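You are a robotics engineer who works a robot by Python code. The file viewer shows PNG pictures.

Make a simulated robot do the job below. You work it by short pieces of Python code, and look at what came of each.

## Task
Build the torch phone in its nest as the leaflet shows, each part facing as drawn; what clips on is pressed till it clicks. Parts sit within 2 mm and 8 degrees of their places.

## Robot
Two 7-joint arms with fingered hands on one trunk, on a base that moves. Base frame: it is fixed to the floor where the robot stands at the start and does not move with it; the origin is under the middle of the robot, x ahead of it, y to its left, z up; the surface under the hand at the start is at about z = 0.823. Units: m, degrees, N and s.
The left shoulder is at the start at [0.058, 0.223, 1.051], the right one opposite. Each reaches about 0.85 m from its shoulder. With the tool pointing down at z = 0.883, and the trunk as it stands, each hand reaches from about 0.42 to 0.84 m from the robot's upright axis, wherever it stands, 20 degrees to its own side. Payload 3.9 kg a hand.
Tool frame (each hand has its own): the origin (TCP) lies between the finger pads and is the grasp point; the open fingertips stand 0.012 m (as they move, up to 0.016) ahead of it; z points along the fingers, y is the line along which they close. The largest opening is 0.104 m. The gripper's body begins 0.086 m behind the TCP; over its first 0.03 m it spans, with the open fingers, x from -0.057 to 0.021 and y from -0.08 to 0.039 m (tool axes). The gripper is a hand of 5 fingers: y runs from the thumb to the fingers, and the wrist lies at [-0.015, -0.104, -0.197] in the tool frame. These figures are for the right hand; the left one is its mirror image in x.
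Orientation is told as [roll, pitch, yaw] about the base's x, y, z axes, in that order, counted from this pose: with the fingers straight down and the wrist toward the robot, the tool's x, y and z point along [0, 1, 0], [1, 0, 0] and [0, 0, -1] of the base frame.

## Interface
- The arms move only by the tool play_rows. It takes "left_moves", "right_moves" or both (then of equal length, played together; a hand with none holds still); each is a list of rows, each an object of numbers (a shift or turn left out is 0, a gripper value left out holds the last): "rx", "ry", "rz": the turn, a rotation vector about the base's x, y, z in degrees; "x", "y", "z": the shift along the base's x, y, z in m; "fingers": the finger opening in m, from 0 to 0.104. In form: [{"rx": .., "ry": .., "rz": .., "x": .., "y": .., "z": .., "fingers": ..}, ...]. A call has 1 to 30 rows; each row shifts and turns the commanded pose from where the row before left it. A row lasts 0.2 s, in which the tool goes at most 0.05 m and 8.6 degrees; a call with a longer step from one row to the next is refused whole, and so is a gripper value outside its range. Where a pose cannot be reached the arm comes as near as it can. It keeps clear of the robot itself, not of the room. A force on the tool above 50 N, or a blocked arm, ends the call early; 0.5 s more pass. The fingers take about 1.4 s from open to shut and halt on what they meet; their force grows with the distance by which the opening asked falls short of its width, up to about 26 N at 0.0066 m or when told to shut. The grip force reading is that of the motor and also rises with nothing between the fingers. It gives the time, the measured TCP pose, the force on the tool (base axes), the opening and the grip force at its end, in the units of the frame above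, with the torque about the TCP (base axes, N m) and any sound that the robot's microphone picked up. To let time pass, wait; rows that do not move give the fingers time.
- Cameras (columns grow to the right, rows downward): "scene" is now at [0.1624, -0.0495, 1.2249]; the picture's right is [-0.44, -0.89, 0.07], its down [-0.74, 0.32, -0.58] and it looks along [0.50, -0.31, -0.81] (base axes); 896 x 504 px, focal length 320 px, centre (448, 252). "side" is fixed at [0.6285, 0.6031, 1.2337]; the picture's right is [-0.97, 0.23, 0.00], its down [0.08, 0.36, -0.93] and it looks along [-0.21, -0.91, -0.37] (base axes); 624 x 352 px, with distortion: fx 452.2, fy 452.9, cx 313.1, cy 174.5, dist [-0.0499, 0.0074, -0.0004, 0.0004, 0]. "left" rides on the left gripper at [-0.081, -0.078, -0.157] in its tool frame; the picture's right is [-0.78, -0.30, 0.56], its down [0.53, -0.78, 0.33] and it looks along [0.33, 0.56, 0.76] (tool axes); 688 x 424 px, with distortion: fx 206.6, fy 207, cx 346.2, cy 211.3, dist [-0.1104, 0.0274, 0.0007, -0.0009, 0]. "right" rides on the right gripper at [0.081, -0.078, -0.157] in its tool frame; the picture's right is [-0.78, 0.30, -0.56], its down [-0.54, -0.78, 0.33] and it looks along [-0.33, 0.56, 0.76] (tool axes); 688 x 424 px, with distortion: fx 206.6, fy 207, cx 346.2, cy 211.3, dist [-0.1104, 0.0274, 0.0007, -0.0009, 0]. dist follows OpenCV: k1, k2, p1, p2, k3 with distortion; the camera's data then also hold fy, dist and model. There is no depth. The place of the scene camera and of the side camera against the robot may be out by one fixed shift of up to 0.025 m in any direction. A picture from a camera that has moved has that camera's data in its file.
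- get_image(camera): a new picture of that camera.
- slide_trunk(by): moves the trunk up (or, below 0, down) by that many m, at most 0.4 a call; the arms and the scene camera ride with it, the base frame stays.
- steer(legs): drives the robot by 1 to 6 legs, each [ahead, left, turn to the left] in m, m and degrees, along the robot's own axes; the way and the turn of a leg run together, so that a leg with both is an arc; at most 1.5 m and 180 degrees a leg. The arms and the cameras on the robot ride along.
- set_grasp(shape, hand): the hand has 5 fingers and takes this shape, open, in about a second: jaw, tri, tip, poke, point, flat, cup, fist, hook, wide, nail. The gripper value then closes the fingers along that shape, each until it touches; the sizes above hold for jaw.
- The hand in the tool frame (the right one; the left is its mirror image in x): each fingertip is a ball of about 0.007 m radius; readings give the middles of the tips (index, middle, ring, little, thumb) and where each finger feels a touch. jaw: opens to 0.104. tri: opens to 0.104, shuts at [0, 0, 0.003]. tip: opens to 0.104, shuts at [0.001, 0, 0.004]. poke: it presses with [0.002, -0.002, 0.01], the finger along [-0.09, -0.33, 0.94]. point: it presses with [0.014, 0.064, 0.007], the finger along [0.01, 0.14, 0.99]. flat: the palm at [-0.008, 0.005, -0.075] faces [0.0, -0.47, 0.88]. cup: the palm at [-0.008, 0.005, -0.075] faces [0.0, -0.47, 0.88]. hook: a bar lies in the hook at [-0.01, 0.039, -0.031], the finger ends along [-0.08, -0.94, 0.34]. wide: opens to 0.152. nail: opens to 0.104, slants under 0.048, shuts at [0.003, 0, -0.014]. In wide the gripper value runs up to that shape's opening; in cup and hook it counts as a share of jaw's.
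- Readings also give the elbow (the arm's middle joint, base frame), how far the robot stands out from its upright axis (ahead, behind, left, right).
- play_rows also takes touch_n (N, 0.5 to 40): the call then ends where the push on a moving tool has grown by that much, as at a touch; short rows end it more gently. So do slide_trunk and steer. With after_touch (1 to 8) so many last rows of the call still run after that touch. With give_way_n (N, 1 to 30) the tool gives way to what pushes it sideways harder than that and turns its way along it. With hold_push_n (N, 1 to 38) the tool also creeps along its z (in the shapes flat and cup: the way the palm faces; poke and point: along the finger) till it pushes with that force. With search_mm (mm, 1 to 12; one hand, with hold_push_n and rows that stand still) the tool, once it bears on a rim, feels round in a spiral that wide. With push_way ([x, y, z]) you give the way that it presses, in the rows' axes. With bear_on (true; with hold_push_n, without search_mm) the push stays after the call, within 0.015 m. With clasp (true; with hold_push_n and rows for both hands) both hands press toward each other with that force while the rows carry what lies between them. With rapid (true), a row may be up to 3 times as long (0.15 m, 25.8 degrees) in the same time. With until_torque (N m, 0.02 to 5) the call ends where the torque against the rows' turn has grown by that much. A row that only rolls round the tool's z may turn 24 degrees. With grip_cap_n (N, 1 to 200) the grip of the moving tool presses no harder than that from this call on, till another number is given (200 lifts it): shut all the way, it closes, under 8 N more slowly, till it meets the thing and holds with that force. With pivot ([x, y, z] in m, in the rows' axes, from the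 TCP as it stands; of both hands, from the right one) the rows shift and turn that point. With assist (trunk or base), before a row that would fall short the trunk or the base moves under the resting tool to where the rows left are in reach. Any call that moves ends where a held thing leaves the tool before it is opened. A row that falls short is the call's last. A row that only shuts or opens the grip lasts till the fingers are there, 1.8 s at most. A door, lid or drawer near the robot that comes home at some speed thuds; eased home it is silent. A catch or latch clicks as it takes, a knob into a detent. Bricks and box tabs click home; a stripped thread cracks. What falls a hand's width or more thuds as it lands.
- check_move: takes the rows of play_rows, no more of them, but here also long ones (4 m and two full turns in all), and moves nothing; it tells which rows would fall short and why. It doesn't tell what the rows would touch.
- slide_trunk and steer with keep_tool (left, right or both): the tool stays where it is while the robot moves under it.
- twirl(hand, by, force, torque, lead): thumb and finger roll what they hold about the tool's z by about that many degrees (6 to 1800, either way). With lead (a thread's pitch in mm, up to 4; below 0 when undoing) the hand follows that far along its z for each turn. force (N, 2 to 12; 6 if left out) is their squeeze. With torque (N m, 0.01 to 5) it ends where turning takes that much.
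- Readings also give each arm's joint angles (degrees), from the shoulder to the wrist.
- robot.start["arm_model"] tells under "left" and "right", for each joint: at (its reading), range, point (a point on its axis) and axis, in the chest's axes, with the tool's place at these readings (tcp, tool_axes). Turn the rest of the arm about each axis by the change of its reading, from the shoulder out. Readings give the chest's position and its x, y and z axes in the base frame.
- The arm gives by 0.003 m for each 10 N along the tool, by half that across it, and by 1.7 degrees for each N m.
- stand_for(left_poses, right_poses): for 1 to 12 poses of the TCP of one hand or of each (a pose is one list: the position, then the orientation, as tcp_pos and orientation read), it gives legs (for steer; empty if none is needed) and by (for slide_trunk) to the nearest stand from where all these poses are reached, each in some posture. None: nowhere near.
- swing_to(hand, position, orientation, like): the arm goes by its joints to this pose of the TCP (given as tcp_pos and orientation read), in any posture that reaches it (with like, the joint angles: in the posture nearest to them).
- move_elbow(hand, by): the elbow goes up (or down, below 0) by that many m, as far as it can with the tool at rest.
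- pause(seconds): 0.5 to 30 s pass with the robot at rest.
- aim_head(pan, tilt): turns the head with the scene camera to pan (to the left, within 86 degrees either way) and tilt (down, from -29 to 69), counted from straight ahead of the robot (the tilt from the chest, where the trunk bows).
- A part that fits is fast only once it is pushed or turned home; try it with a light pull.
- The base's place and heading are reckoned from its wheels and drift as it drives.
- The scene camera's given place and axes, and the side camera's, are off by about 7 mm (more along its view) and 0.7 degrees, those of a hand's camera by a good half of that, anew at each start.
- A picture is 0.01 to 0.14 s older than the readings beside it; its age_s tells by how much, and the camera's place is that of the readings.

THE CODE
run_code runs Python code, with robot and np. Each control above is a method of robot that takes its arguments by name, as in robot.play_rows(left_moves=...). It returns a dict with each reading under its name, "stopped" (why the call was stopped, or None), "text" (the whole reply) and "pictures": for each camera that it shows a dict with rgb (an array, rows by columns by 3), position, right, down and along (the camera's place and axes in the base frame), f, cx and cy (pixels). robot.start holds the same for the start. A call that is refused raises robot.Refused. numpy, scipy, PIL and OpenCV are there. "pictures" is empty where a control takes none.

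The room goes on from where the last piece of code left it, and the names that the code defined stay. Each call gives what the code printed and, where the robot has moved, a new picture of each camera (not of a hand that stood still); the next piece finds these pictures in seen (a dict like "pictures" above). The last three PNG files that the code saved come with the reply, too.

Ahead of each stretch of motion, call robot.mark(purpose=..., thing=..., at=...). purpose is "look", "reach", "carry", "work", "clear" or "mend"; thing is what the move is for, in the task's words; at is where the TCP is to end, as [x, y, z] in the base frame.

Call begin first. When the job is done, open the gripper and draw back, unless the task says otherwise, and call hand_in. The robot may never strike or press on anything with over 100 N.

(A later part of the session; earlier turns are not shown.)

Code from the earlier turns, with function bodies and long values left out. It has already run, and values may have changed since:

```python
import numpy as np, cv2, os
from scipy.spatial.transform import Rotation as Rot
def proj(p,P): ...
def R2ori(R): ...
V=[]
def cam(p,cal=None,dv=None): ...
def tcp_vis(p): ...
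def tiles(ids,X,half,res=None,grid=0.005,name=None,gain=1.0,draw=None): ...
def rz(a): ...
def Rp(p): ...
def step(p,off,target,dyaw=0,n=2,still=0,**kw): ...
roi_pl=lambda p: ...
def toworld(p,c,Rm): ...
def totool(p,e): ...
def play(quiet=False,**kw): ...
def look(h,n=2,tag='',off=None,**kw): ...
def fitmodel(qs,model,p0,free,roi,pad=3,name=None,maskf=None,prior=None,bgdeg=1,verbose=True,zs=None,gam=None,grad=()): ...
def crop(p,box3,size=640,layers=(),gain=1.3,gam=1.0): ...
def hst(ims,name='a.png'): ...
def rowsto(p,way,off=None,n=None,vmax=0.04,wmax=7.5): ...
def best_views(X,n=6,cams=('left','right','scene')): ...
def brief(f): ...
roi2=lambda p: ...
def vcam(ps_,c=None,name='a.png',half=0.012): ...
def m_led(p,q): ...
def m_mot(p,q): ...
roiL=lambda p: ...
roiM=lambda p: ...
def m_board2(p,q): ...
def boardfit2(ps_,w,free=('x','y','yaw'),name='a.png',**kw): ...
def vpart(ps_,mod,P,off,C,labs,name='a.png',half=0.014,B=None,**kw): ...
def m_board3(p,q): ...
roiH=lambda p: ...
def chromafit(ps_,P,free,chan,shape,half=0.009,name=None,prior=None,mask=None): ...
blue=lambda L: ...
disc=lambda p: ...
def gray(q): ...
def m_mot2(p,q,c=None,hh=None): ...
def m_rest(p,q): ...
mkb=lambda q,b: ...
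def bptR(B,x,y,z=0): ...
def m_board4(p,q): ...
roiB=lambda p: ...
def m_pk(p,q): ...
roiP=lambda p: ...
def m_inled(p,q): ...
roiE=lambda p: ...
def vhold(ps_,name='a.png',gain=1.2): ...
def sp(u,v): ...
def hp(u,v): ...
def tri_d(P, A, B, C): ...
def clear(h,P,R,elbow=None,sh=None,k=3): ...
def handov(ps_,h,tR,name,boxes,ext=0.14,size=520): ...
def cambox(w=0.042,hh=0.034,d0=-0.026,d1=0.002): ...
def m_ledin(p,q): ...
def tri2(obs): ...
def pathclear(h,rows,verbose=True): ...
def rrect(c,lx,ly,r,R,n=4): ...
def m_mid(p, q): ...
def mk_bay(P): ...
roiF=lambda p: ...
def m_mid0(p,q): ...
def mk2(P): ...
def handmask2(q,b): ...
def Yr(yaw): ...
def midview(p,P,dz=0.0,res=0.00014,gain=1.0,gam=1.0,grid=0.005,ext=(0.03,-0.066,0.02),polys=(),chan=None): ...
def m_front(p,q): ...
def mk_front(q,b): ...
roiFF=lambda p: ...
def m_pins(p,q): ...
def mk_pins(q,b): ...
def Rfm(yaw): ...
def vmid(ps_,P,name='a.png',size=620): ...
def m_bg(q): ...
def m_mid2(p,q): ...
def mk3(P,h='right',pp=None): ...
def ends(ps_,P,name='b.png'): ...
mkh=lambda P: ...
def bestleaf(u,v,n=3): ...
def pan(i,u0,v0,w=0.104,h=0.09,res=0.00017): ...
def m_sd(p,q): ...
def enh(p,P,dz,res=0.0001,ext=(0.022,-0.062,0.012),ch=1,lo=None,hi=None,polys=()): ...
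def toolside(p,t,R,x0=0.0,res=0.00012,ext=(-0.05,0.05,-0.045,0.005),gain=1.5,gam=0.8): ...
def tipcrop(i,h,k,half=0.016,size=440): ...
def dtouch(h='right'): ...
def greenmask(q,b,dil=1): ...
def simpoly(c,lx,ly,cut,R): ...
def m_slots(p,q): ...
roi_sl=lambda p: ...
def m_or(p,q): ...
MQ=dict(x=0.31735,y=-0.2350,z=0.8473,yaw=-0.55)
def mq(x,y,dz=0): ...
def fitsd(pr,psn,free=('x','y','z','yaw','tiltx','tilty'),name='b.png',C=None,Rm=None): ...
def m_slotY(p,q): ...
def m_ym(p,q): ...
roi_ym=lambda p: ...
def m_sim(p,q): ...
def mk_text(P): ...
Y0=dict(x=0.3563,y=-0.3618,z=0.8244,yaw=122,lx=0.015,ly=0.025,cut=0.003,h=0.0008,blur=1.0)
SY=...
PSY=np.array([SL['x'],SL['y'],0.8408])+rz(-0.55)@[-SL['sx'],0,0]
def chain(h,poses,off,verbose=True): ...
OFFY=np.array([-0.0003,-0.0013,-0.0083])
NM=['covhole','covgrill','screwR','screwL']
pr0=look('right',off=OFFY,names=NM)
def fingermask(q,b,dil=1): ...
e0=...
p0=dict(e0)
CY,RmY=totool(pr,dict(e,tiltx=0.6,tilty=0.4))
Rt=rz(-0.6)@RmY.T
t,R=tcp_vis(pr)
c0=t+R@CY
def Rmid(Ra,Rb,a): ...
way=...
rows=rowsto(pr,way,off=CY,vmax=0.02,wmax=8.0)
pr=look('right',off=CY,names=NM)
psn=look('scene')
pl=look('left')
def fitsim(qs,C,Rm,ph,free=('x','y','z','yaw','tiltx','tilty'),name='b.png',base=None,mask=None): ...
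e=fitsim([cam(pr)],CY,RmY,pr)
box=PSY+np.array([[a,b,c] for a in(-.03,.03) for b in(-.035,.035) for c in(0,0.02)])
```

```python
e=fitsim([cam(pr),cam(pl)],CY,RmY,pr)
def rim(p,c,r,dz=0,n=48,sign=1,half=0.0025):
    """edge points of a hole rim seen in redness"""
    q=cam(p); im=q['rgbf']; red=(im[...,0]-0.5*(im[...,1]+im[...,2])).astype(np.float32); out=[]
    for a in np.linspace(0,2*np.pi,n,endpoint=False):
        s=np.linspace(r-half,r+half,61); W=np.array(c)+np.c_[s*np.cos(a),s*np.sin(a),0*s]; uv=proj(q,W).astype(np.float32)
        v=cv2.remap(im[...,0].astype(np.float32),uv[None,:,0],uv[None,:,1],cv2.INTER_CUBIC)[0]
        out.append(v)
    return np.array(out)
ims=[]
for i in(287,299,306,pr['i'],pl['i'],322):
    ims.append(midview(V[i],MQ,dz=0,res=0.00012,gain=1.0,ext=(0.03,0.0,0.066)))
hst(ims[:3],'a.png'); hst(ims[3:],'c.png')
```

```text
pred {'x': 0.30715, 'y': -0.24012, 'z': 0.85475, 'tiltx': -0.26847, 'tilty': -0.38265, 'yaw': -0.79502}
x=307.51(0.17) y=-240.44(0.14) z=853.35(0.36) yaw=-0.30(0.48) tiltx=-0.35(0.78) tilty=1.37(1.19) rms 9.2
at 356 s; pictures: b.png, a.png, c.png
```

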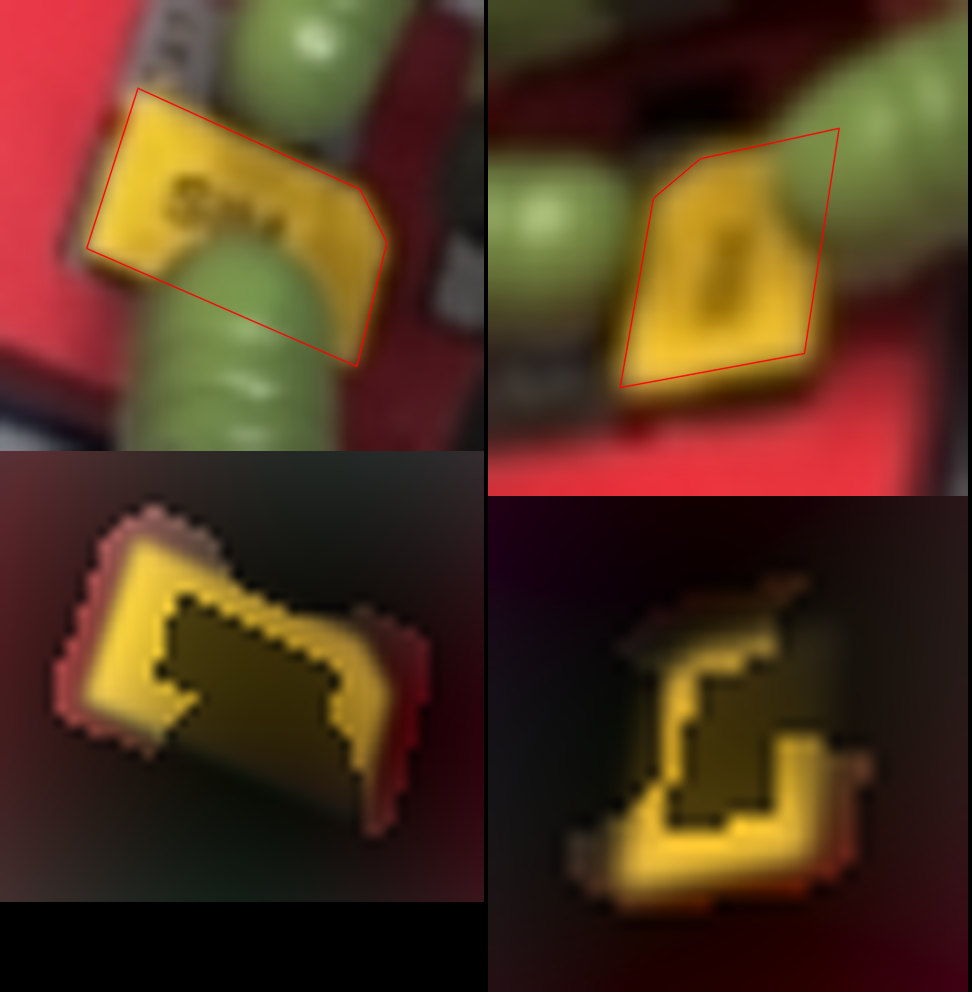

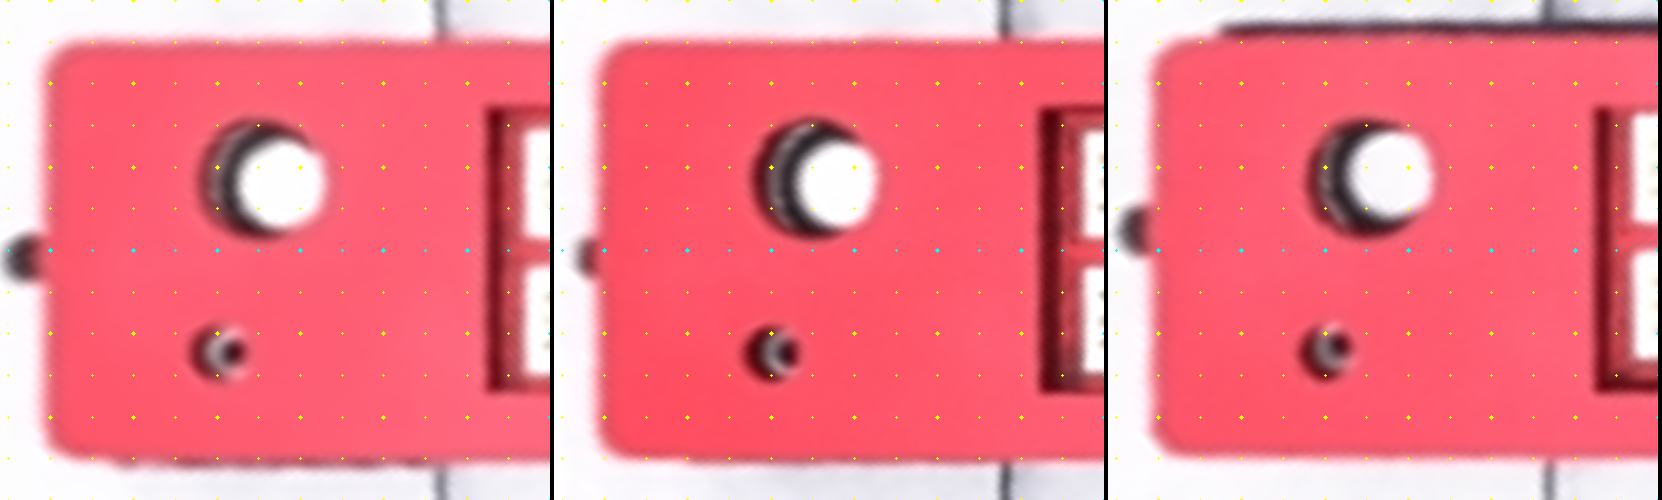

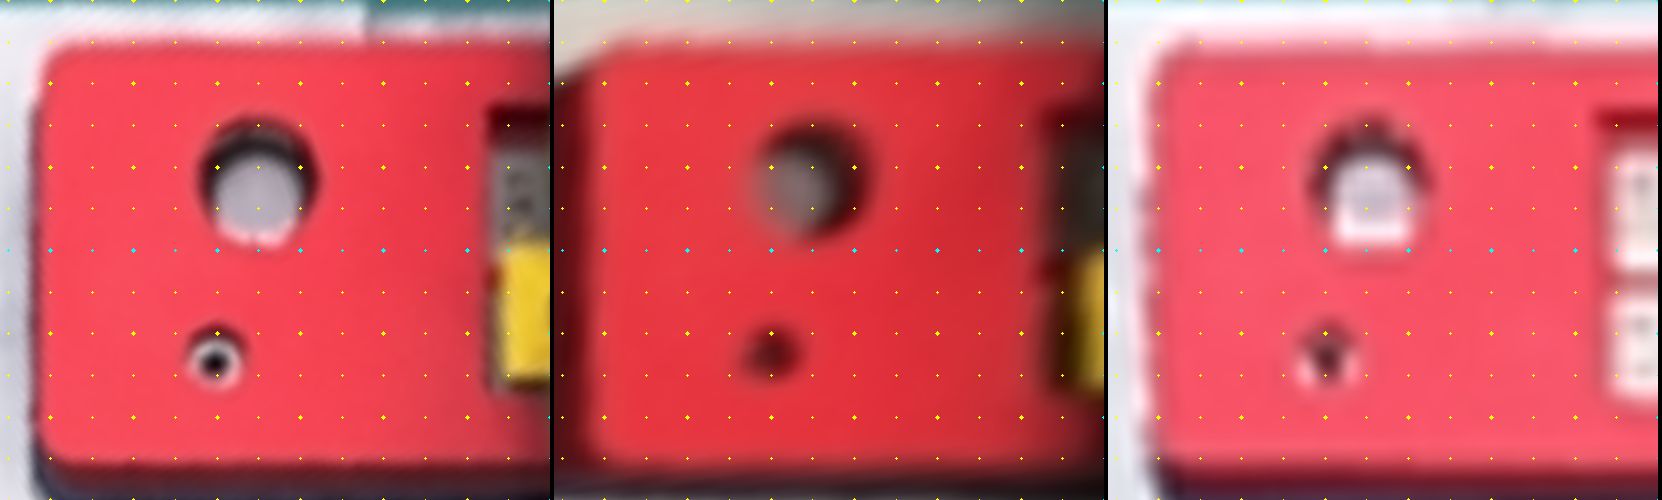

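```python
ea=fitmodel([cam(pr)],m_sim,dict(e,z=0.8539,tiltx=0,tilty=0.5),['x','y','yaw'],roi_pl,pad=3,bgdeg=2,maskf=lambda q,b:mk_text(e)(q,b)|fingermask(q,b),grad=('b',))
CY,RmY=totool(pr,ea); print(CY)
r=step(pr,CY,np.r_[PSY[:2],0.8492],dyaw=-0.6-ea['yaw'],n=2); dtouch()
pr=look('right',off=CY,names=NM); pl=look('left')
e=fitsim([cam(pr),cam(pl)],CY,RmY,pr)
e1=fitsim([cam(pr)],CY,RmY,pr,free=('x','y','yaw'),name=None); print(PSY)
```

```text
x=307.20(0.09) y=-240.26(0.07) yaw=-0.47(0.50) rms 10.0
[ 0.00010034 -0.00148288 -0.00791412]
step [ 1.62 -0.82 -4.7 ]
t=356.3 stopped=None
 right pos [0.3073, -0.2363, 0.8403] ori [12.1, 0.7, -1.0] F [-0.5, 0.6, 0.6] meanF None gap 0.009 grip 2.7
   tips [0.0036, 0.0109, -0.0129] [0.0028, -0.0138, -0.0148] touch [[-0.0021, 0.0065, -0.006], None, None, None, [-0.0012, -0.0099, -0.0067]]
   d [-5.7 -4.4  6.9] [-4.   3.9  8.1]
view 329 right n 3 med 0.06 max 0.10 edges 40 0.05 [-0.06 -0.07 -0.74] [ 5.2 -1.8  0.5] ['screwL', 'covhole', 'covgrill']
  tcp [ 0.3109 -0.2405  0.8409] [12.01, 0.49, -1.86] point [ 0.30939 -0.24197  0.84869] vis-cmd [1.8 1.2 0.7]
view 330 left n 25 med 0.08 max 0.25 edges 50 0.08 [-0.03 -0.12 -0.85] [ 6.9 -2.9 -0.4] ['screwL', 'covhole', 'covgrill', 'spudL', 'spudR']
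  tcp [0.3494 0.     0.9284] [-0.07, -0.27, -49.73] point [ 0.34712 -0.00186  0.93536] vis-cmd [-0.5 -0.   0.2]
pred {'x': 0.30939, 'y': -0.24197, 'z': 0.84869, 'tiltx': -0.23765, 'tilty': 0.49507, 'yaw': -0.35865}
x=309.72(0.20) y=-242.19(0.16) z=848.02(0.32) yaw=-0.59(0.61) tiltx=-0.55(0.82) tilty=0.81(1.73) rms 11.8
pred {'x': 0.30939, 'y': -0.24197, 'z': 0.84869, 'tiltx': -0.23765, 'tilty': 0.49507, 'yaw': -0.35865}
x=309.41(0.11) y=-241.97(0.08) yaw=-0.59(0.65) rms 12.9
[ 0.30881711 -0.24108735  0.8408    ]
at 356 s; pictures: scene, right, side, b.png
```

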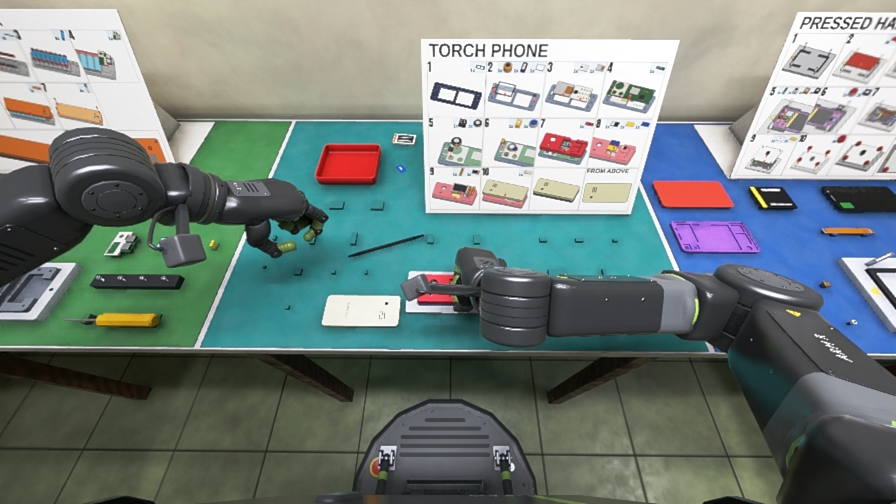

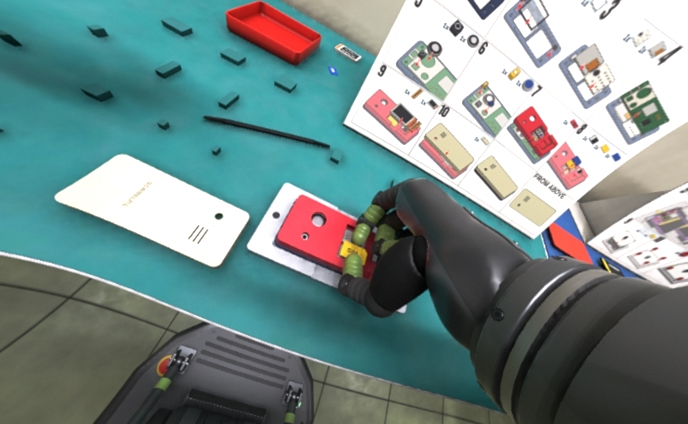

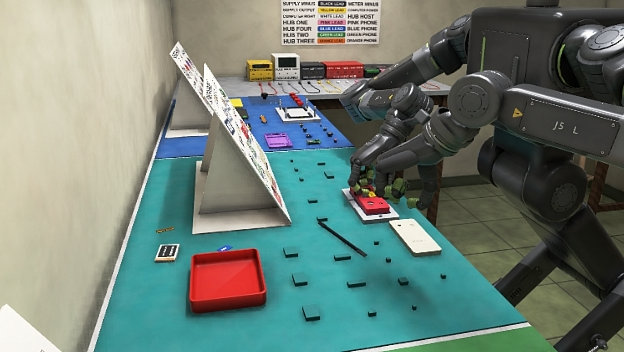

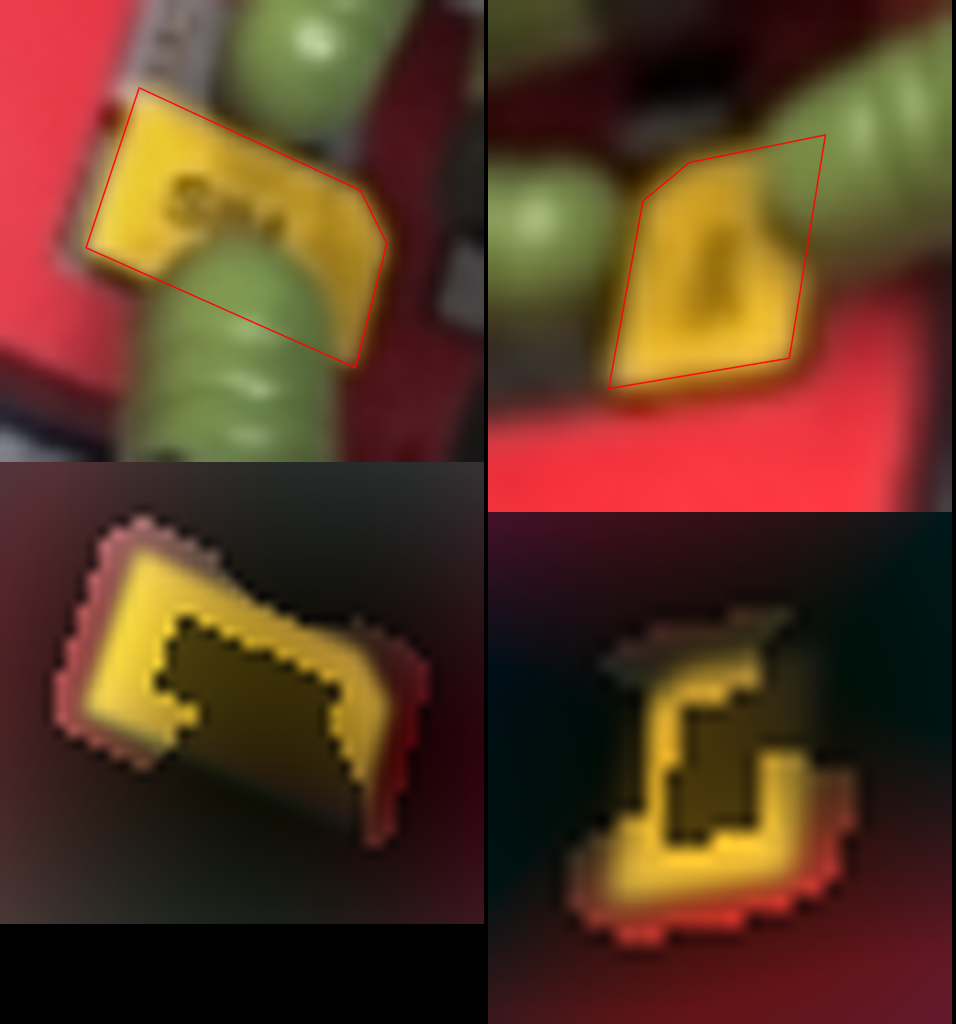

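```python
r=play(right_moves=[dict(x=-0.0006,y=0.0008,z=0.0001)]); dtouch()
pr=look('right',off=CY,names=NM); pl=look('left')
e=fitsim([cam(pr),cam(pl)],CY,RmY,pr,name=None)
e1=fitsim([cam(pr)],CY,RmY,pr,free=('x','y','yaw'),name=None); print(PSY)
```

```text
t=356.7 stopped=None
 right pos [0.307, -0.2364, 0.8397] ori [12.1, 0.7, -1.0] F [0.1, -0.7, 1.3] meanF None gap 0.009 grip 1.9
   tips [0.0036, 0.0109, -0.0129] [0.0028, -0.0138, -0.0148] touch [[-0.0008, 0.0058, -0.0076], None, None, None, [-0.0016, -0.0086, -0.0075]]
   d [-4.4 -5.1  5.3] [-4.4  5.2  7.3]
view 331 right n 3 med 0.05 max 0.13 edges 40 0.04 [-0.09 -0.09 -0.71] [ 5.2 -1.8  0.1] ['screwL', 'covhole', 'covgrill']
  tcp [ 0.3106 -0.2401  0.8404] [11.98, 0.43, -1.83] point [ 0.30913 -0.2416   0.84816] vis-cmd [2.1 0.8 0. ]
view 332 left n 25 med 0.08 max 0.24 edges 50 0.09 [-0.03 -0.12 -0.86] [ 6.8 -2.9 -0.4] ['screwL', 'covhole', 'covgrill', 'spudL', 'spudR']
  tcp [3.494e-01 1.000e-04 9.284e-01] [-0.06, -0.27, -49.74] point [ 0.34712 -0.00184  0.93545] vis-cmd [-0.5  0.   0.3]
pred {'x': 0.30913, 'y': -0.2416, 'z': 0.84816, 'tiltx': -0.27342, 'tilty': 0.43211, 'yaw': -0.32871}
x=309.56(0.20) y=-241.92(0.16) z=847.53(0.39) yaw=0.05(0.56) tiltx=0.03(0.79) tilty=1.52(1.43) rms 10.3
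pred {'x': 0.30913, 'y': -0.2416, 'z': 0.84816, 'tiltx': -0.27342, 'tilty': 0.43211, 'yaw': -0.32871}
x=309.24(0.10) y=-241.71(0.07) yaw=-0.16(0.58) rms 11.2
[ 0.30881711 -0.24108735  0.8408    ]
at 357 s; pictures: scene, side
```

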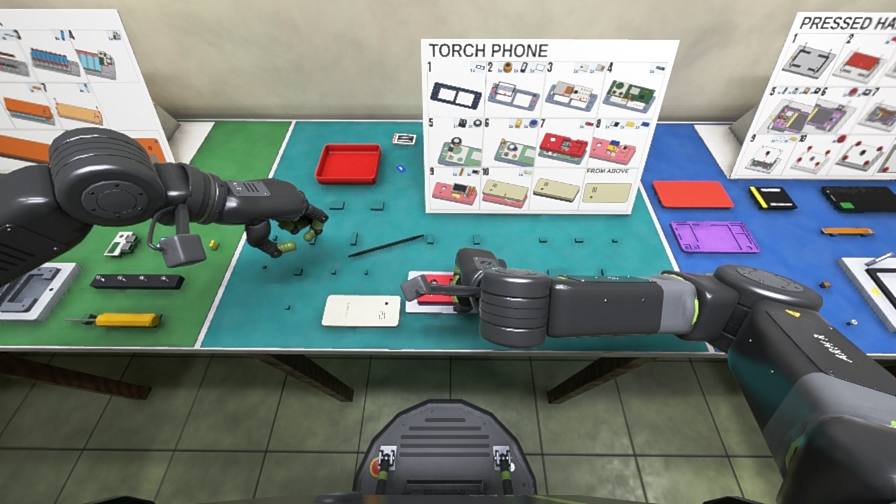

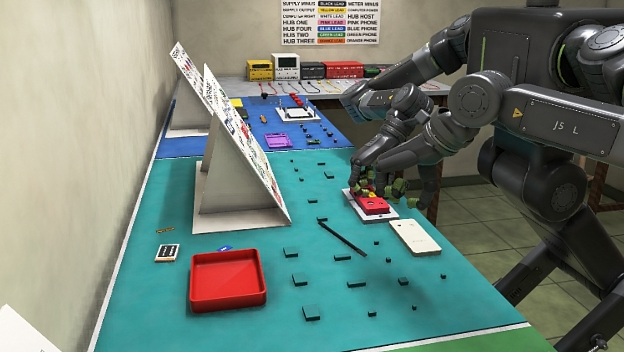

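```python
r=play(right_moves=[dict(x=-0.0004,y=0.0006,z=0.0003)]); dtouch()
pr=look('right',off=CY,names=NM); pl=look('left')
e=fitsim([cam(pr),cam(pl)],CY,RmY,pr,name=None)
e1=fitsim([cam(pr)],CY,RmY,pr,free=('x','y','yaw'),name=None); print(PSY)
```

```text
t=357.2 stopped=None
 right pos [0.3064, -0.2348, 0.8405] ori [12.1, 0.7, -1.0] F [-0.2, 0.1, 0.2] meanF None gap 0.0089 grip 2.5
   tips [0.0036, 0.0109, -0.0129] [0.0028, -0.0138, -0.0148] touch [[-0.0009, 0.0053, -0.0071], None, None, None, [-0.0015, -0.0089, -0.0071]]
   d [-4.5 -5.6  5.8] [-4.3  4.9  7.7]
view 333 right n 3 med 0.07 max 0.14 edges 40 0.05 [-0.09 -0.09 -0.78] [ 4.9 -2.5  0.8] ['screwL', 'covhole', 'covgrill']
  tcp [ 0.3099 -0.2394  0.8401] [11.99, 0.55, -1.78] point [ 0.30844 -0.24093  0.8479 ] vis-cmd [ 1.8  0.9 -0.5]
view 334 left n 25 med 0.08 max 0.24 edges 50 0.10 [-0.02 -0.14 -0.86] [ 6.8 -3.1 -0.4] ['screwL', 'covhole', 'covgrill', 'spudL', 'spudR']
  tcp [0.3494 0.     0.9284] [-0.06, -0.27, -49.73] point [ 0.34714 -0.0019   0.93538] vis-cmd [-0.5 -0.   0.2]
pred {'x': 0.30844, 'y': -0.24093, 'z': 0.8479, 'tiltx': -0.26114, 'tilty': 0.55441, 'yaw': -0.27424}
x=308.93(0.20) y=-241.25(0.15) z=847.40(0.40) yaw=0.80(0.59) tiltx=0.26(0.83) tilty=2.12(1.34) rms 10.6
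pred {'x': 0.30844, 'y': -0.24093, 'z': 0.8479, 'tiltx': -0.26114, 'tilty': 0.55441, 'yaw': -0.27424}
x=308.71(0.11) y=-241.11(0.07) yaw=0.38(0.59) rms 11.5
[ 0.30881711 -0.24108735  0.8408    ]
at 357 s; pictures: scene, side
```

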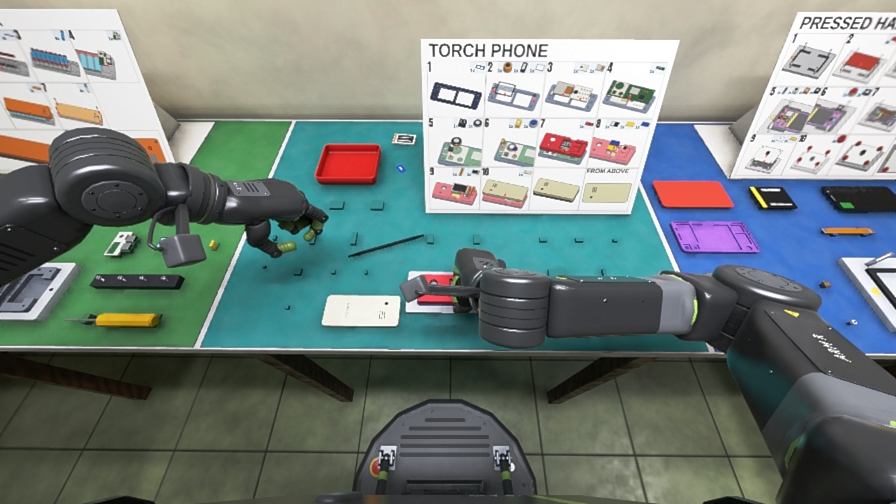

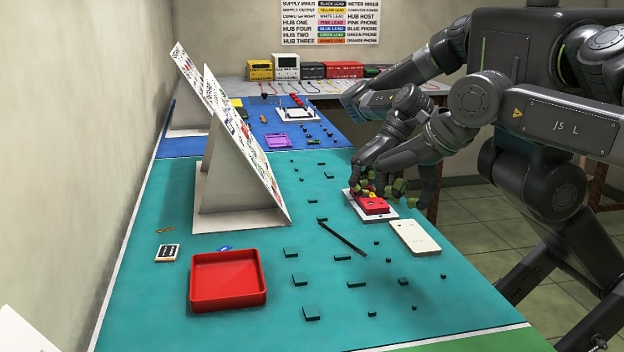

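```python
def edgepts(q,P,chan,segs,half=0.0018):
    """for each segment (local a,b, outward normal) return offsets (mm) of the half-level crossing"""
    R=Rp(P); c=np.array([P['x'],P['y'],P['z']]); im=chan(q['rgbf']).astype(np.float32); out=[]
    for a,b,nrm in segs:
        o=[]
        for u in np.linspace(0,1,5):
            pt=np.array(a)*(1-u)+np.array(b)*u; s=np.linspace(-half,half,73)
            W=c+np.c_[pt+s[:,None]*np.array(nrm),0*s]@R.T; uv=proj(q,W).astype(np.float32)
            v=cv2.remap(im,uv[None,:,0],uv[None,:,1],cv2.INTER_CUBIC)[0]; g=-np.gradient(cv2.GaussianBlur(v[None],(0,0),3)[0]); k=np.argmax(g[6:-6])+6
            w=np.clip(g[max(k-14,0):k+15]-0.4*g[k],0,None); o.append((s[max(k-14,0):k+15]@w)/w.sum()*1e3)
        out.append(np.round(o,2).tolist())
    return out
yel=lambda im:im[...,1]-im[...,2]
segs=[((0.0075,0.011),(0.0075,0.006),(1,0)),((0.0075,-0.003),(0.0075,-0.008),(1,0)),((-0.0075,0.0115),(-0.0075,0.008),(-1,0)),((0.006,0.0125),(-0.006,0.0125),(0,1)),((0.003,-0.0125),(-0.006,-0.0125),(0,-1))]
for i in(326,329,331,333):
    P=toworld(V[i],CY,RmY); print(i,round(P['yaw'],2),*edgepts(cam(V[i]),P,yel,segs))
P=dict(x=PSY[0],y=PSY[1],z=0.8480,yaw=-0.6)
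a=midview(pr,P,res=0.00005,ext=(0.012,-0.016,0.016),grid=0,polys=[simpoly([0,0,0],0.015,0.025,0.003,np.eye(3))[:,:2]],gain=1.2)
b=midview(pl,P,res=0.00005,ext=(0.012,-0.016,0.016),grid=0,polys=[simpoly([0,0,0],0.015,0.025,0.003,np.eye(3))[:,:2]],gain=1.2)
hst([a,b],'a.png')
```

```text
326 -0.47 [0.14, -0.23, 0.26, -0.1, 0.36] [0.27, -0.11, 0.34, -0.1, 0.42] [0.5, 0.21, 0.57, 0.29, 0.0] [-0.16, -0.12, -0.11, -0.07, -0.03] [0.58, 0.21, 0.57, 0.3, 0.75]
329 -0.36 [-0.71, -0.24, 0.25, -0.17, -0.55] [0.29, -0.11, 0.34, -0.1, -0.48] [0.45, 0.2, 0.57, 0.3, 0.0] [-0.17, -0.14, -0.12, -0.07, -0.04] [0.6, 0.22, 0.62, 0.29, 0.78]
331 -0.33 [-0.66, -0.24, 0.26, -0.1, -0.54] [0.3, -0.11, 0.34, -0.1, 0.39] [0.44, 0.19, 0.62, 0.28, 0.0] [-0.17, -0.13, -0.11, -0.08, -0.04] [0.58, 0.22, 0.62, 0.3, 0.8]
333 -0.27 [-0.67, -0.19, 0.25, -0.12, -0.56] [0.31, -0.07, 0.35, -0.05, 0.44] [0.43, 0.17, -0.16, 0.26, -0.03] [-0.11, -0.12, -0.11, -0.07, -0.06] [0.58, 0.26, 0.66, 0.35, 0.83]
at 357 s; pictures: a.png
```

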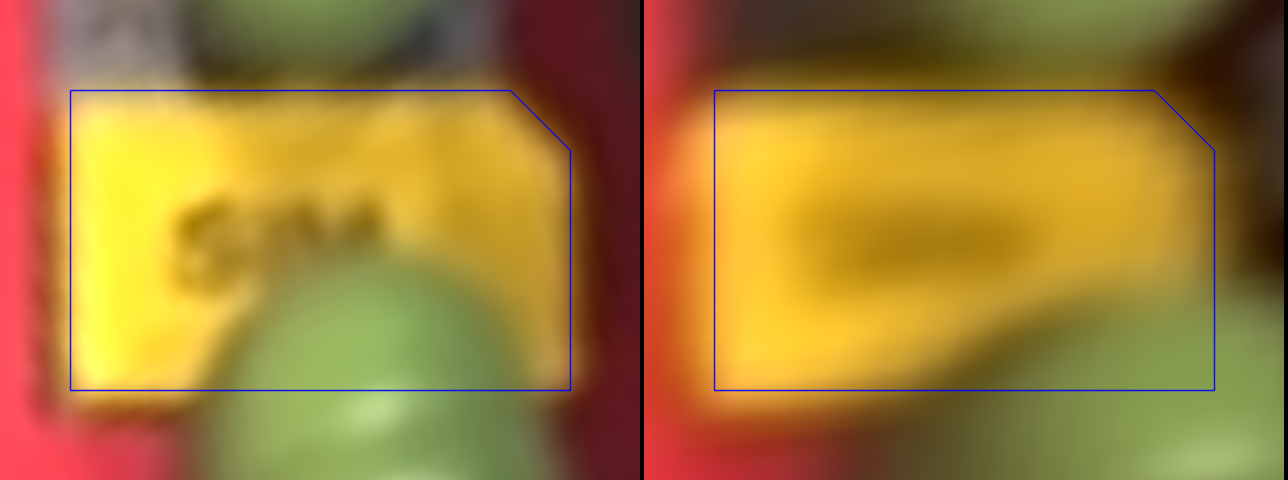

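```python
robot.mark(purpose='clear',thing='yellow SIM card',at=[0.310,-0.239,0.846])
r=play(right_moves=[dict(fingers=0.03),dict(z=0.006)]); dtouch()
pr=look('right',off=CY,names=NM); pl=look('left')
p0=dict(SY,x=PSY[0],y=PSY[1],z=0.8416,yaw=-0.6,tiltx=0,tilty=0)
e=fitmodel([cam(pr),cam(pl)],m_sim,p0,['x','y','z','yaw','tiltx','tilty'],roi_pl,pad=2,bgdeg=2,maskf=lambda q,b:mk_text(p0)(q,b)|fingermask(q,b),grad=('b',),name='b.png')
P=dict(x=PSY[0],y=PSY[1],z=0.8416,yaw=-0.6)
a=midview(pr,P,res=0.00005,ext=(0.014,-0.018,0.018),grid=0,polys=[simpoly([0,0,0],0.015,0.025,0.003,np.eye(3))[:,:2]],gain=1.2)
b=midview(pl,P,res=0.00005,ext=(0.014,-0.018,0.018),grid=0,polys=[simpoly([0,0,0],0.015,0.025,0.003,np.eye(3))[:,:2]],gain=1.2)
hst([a,b],'a.png')
```

```text
t=358.8 stopped=None
 right pos [0.3061, -0.2358, 0.8457] ori [12.1, 0.7, -1.0] F [-0.1, -0.3, 0.2] meanF None gap 0.0304 grip 0.1
   tips [0.0019, 0.0218, -0.0134] [0.0021, -0.023, -0.0156] touch None
   d None None
Traceback (most recent call last):
  File "code307", line 3, in <module>
    pr=look('right',off=CY,names=NM); pl=look('left')
  File "code60", line 12, in look
    p=store(h,n,tag); p['sv']=SV if h!='scene' else np.r_[[np.radians(.1)]*3,[.0006]*3]; loc(p,**kw)
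                                                                                         ~~~^^^^^^^^
  File "code43", line 7, in loc
    O_=nestobs(cam(p)) if edges and (it>0 or not ob) else []
       ~~~~~~~^^^^^^^^
  File "code42", line 39, in nestobs
    for P,u,n in edgepts(q,NP(*A,N=N),NP(*B,N=N),inside=ins): O_.append((k,np.linalg.norm(P-NP(*A,N=N))/np.linalg.norm(np.subtract(B,A)),u,n))
                 ~~~~~~~^^^^^^^^^^^^^^^^^^^^^^^^^^^^^^^^^^^^
TypeError: edgepts() got an unexpected keyword argument 'inside'
at 359 s; pictures: scene, right, side
```

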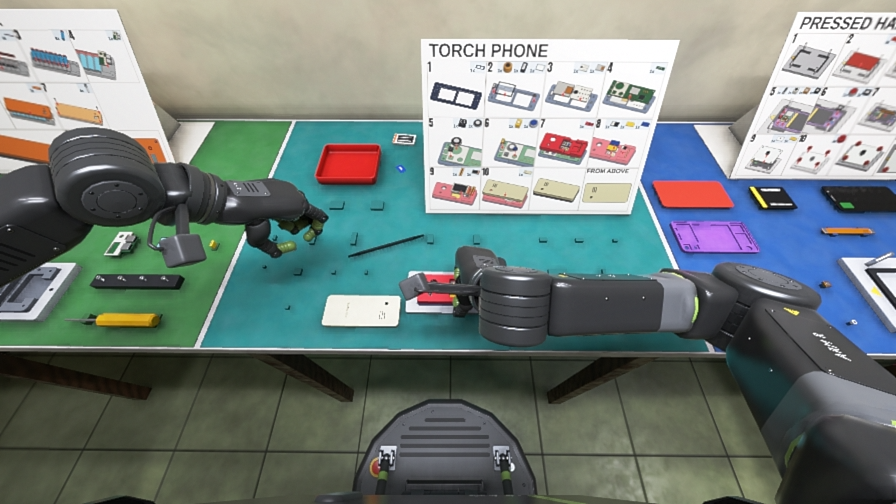

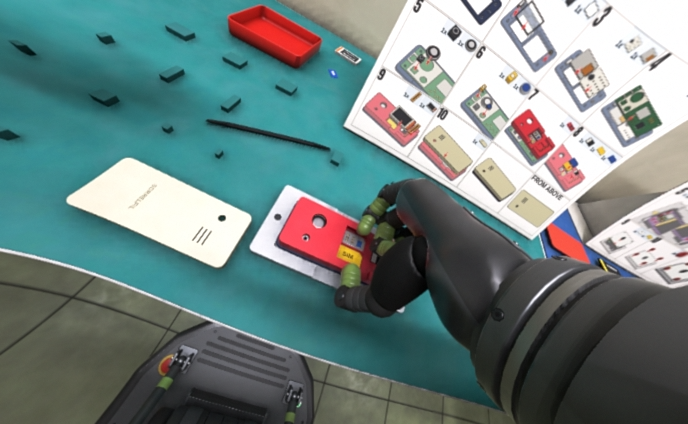

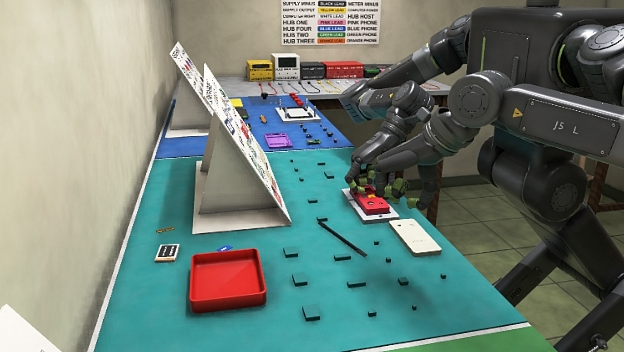

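```python
import linecache,re
cardedges=edgepts
found=[(k,''.join(v[2])) for k,v in linecache.cache.items() if k.startswith('code') and len(v)>2 and 'def edgepts(' in ''.join(v[2])]
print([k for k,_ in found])
def olddef(name,before=306):
    import ast
    best=None
    for k,v in linecache.cache.items():
        if re.fullmatch(r'code\d+',k) and int(k[4:])<before and len(v)>2:
            src=''.join(v[2])
            if 'def %s('%name in src:
                for n in ast.parse(src).body:
                    if isinstance(n,ast.FunctionDef) and n.name==name and (best is None or int(k[4:])>best[0]): best=(int(k[4:]),ast.get_source_segment(src,n))
    return best
b=olddef('edgepts'); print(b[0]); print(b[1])
for nm in('rim','enh','chain','dtouch','greenmask','fingermask','m_sd','m_sim','simpoly','mq','Rmid','fitsim','m_or','m_slots','pan','yel','mk_text','toolside','tipcrop'):
    o=olddef(nm,275)
    if o: print('also shadowed',nm,o[0])
```

```text
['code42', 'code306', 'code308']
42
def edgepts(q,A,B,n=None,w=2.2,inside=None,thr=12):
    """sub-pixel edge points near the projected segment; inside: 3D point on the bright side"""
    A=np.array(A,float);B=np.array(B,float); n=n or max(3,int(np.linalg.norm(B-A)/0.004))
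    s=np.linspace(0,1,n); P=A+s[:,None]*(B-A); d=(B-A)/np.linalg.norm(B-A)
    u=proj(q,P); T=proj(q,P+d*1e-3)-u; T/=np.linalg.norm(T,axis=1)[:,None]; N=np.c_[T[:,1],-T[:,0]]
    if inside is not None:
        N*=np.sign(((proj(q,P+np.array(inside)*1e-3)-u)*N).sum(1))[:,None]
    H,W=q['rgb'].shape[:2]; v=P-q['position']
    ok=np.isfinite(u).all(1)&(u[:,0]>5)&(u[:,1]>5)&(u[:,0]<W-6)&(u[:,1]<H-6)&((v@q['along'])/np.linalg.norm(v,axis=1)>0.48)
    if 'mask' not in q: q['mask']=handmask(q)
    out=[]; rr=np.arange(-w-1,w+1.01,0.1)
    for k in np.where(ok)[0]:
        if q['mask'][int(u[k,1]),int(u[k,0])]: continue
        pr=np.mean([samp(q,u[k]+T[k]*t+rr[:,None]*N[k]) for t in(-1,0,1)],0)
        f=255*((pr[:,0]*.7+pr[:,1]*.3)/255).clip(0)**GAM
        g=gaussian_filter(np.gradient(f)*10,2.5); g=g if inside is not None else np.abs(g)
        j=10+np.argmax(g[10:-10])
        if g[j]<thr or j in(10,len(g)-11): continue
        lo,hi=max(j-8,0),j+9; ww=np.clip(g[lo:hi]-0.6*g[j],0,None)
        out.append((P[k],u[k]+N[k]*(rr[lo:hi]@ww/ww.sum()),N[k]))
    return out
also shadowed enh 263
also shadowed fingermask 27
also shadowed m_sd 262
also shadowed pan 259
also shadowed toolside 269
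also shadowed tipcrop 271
at 359 s; pictures: none, as the robot has not moved
```

```python
exec(b[1],globals())
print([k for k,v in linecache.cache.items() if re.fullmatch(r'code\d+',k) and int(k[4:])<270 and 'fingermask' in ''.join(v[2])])
pr=look('right',off=CY,names=NM); pl=look('left')
p0=dict(SY,x=PSY[0],y=PSY[1],z=0.8416,yaw=-0.6,tiltx=0,tilty=0)
e=fitmodel([cam(pr),cam(pl)],m_sim,p0,['x','y','z','yaw','tiltx','tilty'],roi_pl,pad=2,bgdeg=2,maskf=lambda q,b:mk_text(p0)(q,b)|fingermask(q,b),grad=('b',),name='b.png')
P=dict(x=PSY[0],y=PSY[1],z=0.8416,yaw=-0.6)
a=midview(pr,P,res=0.00005,ext=(0.014,-0.018,0.018),grid=0,polys=[simpoly([0,0,0],0.015,0.025,0.003,np.eye(3))[:,:2]],gain=1.2)
b_=midview(pl,P,res=0.00005,ext=(0.014,-0.018,0.018),grid=0,polys=[simpoly([0,0,0],0.015,0.025,0.003,np.eye(3))[:,:2]],gain=1.2)
hst([a,b_],'a.png')
```

```text
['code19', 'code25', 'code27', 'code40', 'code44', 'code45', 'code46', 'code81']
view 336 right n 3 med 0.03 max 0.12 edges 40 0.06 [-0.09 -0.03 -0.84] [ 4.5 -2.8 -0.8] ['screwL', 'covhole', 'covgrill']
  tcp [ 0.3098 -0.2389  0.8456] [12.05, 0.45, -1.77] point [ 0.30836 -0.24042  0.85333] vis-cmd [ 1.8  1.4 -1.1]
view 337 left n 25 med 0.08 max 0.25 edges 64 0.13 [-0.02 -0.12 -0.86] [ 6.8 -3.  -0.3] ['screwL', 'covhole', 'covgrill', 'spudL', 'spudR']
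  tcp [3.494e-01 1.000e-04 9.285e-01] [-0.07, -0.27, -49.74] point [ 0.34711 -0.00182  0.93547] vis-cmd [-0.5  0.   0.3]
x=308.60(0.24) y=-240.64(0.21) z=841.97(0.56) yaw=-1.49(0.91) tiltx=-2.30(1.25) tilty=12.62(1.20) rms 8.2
at 359 s; pictures: b.png, a.png
```

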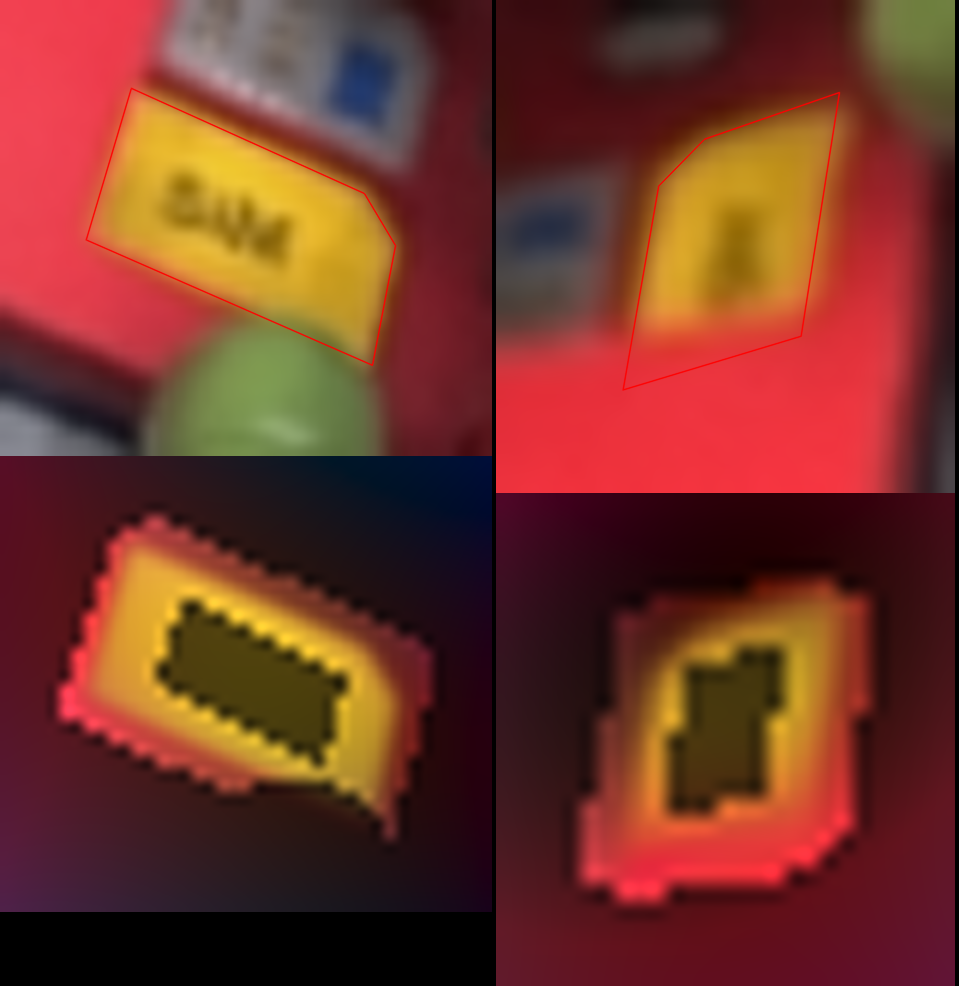

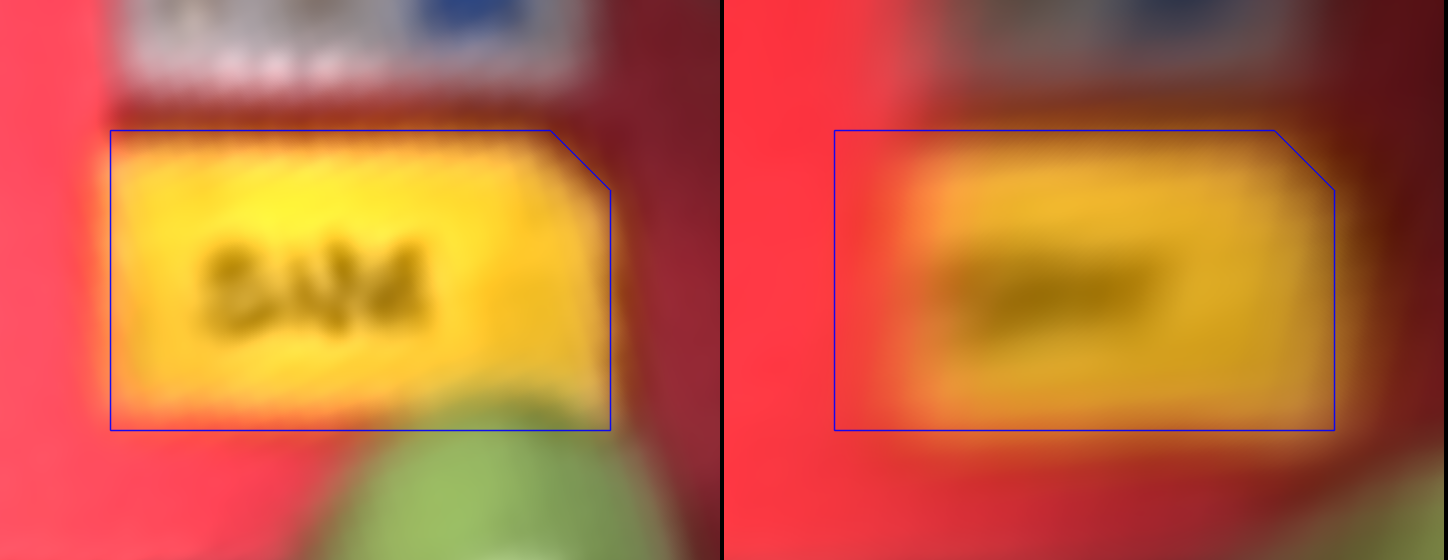

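```python
for nm,X in dict(blue=(0.630,-0.1145,0.8244),ant=(0.74,-0.21,0.8245),bat=(0.734,-0.117,0.829)).items():
    print(nm,[(b[0],b[1],b[2][0]) for b in best_views(np.array(X),40)])
```

```text
blue [(1.62, 186, 'r'), (1.61, 188, 'r'), (1.43, 183, 'r'), (1.35, 191, 'r'), (0.87, 71, 'l'), (0.86, 237, 'l'), (0.86, 235, 'l'), (0.86, 90, 'l'), (0.85, 94, 'l'), (0.84, 69, 'l'), (0.82, 245, 'l'), (0.82, 243, 'l'), (0.82, 241, 'l'), (0.81, 239, 'l'), (0.77, 72, 'l'), (0.72, 323, 'r'), (0.71, 306, 'r'), (0.71, 305, 'r'), (0.7, 324, 'r'), (0.7, 321, 'r'), (0.69, 304, 'r'), (0.69, 233, 'l'), (0.67, 231, 'l'), (0.67, 228, 'l'), (0.67, 135, 'l'), (0.6, 302, 'r'), (0.6, 301, 'r'), (0.6, 300, 'r'), (0.6, 299, 'r'), (0.6, 297, 'r'), (0.6, 296, 'r'), (0.6, 292, 'r'), (0.6, 174, 'r'), (0.6, 57, 'r'), (0.6, 56, 'r'), (0.6, 55, 'r'), (0.6, 43, 'r'), (0.6, 42, 'r'), (0.6, 41, 'r'), (0.59, 295, 'r')]
ant [(1.09, 305, 'r'), (1.06, 306, 'r'), (0.98, 304, 'r'), (0.89, 183, 'r'), (0.86, 191, 'r'), (0.85, 90, 'l'), (0.84, 94, 'l'), (0.78, 316, 'r'), (0.78, 314, 'r'), (0.78, 311, 'r'), (0.78, 71, 'l'), (0.77, 318, 'r'), (0.76, 309, 'r'), (0.76, 69, 'l'), (0.74, 212, 'l'), (0.73, 214, 'l'), (0.72, 43, 'r'), (0.71, 72, 'l'), (0.71, 42, 'r'), (0.71, 41, 'r'), (0.7, 39, 'r'), (0.68, 301, 'r'), (0.68, 300, 'r'), (0.68, 296, 'r'), (0.67, 302, 'r'), (0.67, 299, 'r'), (0.67, 297, 'r'), (0.67, 293, 'r'), (0.67, 292, 'r'), (0.66, 295, 'r'), (0.65, 291, 'r'), (0.64, 211, 'l'), (0.64, 209, 'l'), (0.63, 207, 'l'), (0.63, 130, 'l'), (0.63, 129, 'l'), (0.63, 127, 'l'), (0.63, 124, 'l'), (0.63, 121, 'l'), (0.63, 119, 'l')]
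bat [(1.21, 321, 'r'), (1.2, 324, 'r'), (0.75, 305, 'r'), (0.75, 94, 'l'), (0.75, 90, 'l'), (0.74, 306, 'r'), (0.71, 304, 'r'), (0.71, 71, 'l'), (0.7, 69, 'l'), (0.65, 101, 'l'), (0.65, 100, 'l'), (0.65, 99, 'l'), (0.65, 72, 'l'), (0.64, 233, 'l'), (0.62, 231, 'l'), (0.62, 228, 'l'), (0.61, 135, 'l'), (0.61, 96, 'l'), (0.6, 316, 'r'), (0.6, 314, 'r'), (0.6, 311, 'r'), (0.59, 318, 'r'), (0.59, 309, 'r'), (0.57, 102, 'l'), (0.57, 43, 'r'), (0.57, 42, 'r'), (0.56, 302, 'r'), (0.56, 301, 'r'), (0.56, 300, 'r'), (0.56, 299, 'r'), (0.56, 297, 'r'), (0.56, 296, 'r'), (0.56, 292, 'r'), (0.56, 41, 'r'), (0.56, 39, 'r'), (0.55, 295, 'r'), (0.55, 293, 'r'), (0.55, 291, 'r'), (0.54, 105, 'l'), (0.52, 287, 'r')]
at 359 s; pictures: none, as the robot has not moved
```

```python
tiles([186,183,71,237,90,72],np.array([0.630,-0.1145,0.8244]),0.02,name='a.png',gain=1.2)
tiles([183,191,90,71,72,94],np.array([0.74,-0.21,0.8245]),0.03,name='b.png',gain=1.3)
tiles([90,71,72,101,233,135],np.array([0.734,-0.117,0.829]),0.04,name='c.png',gain=1.1);
```

```text
at 359 s; pictures: a.png, b.png, c.png
```

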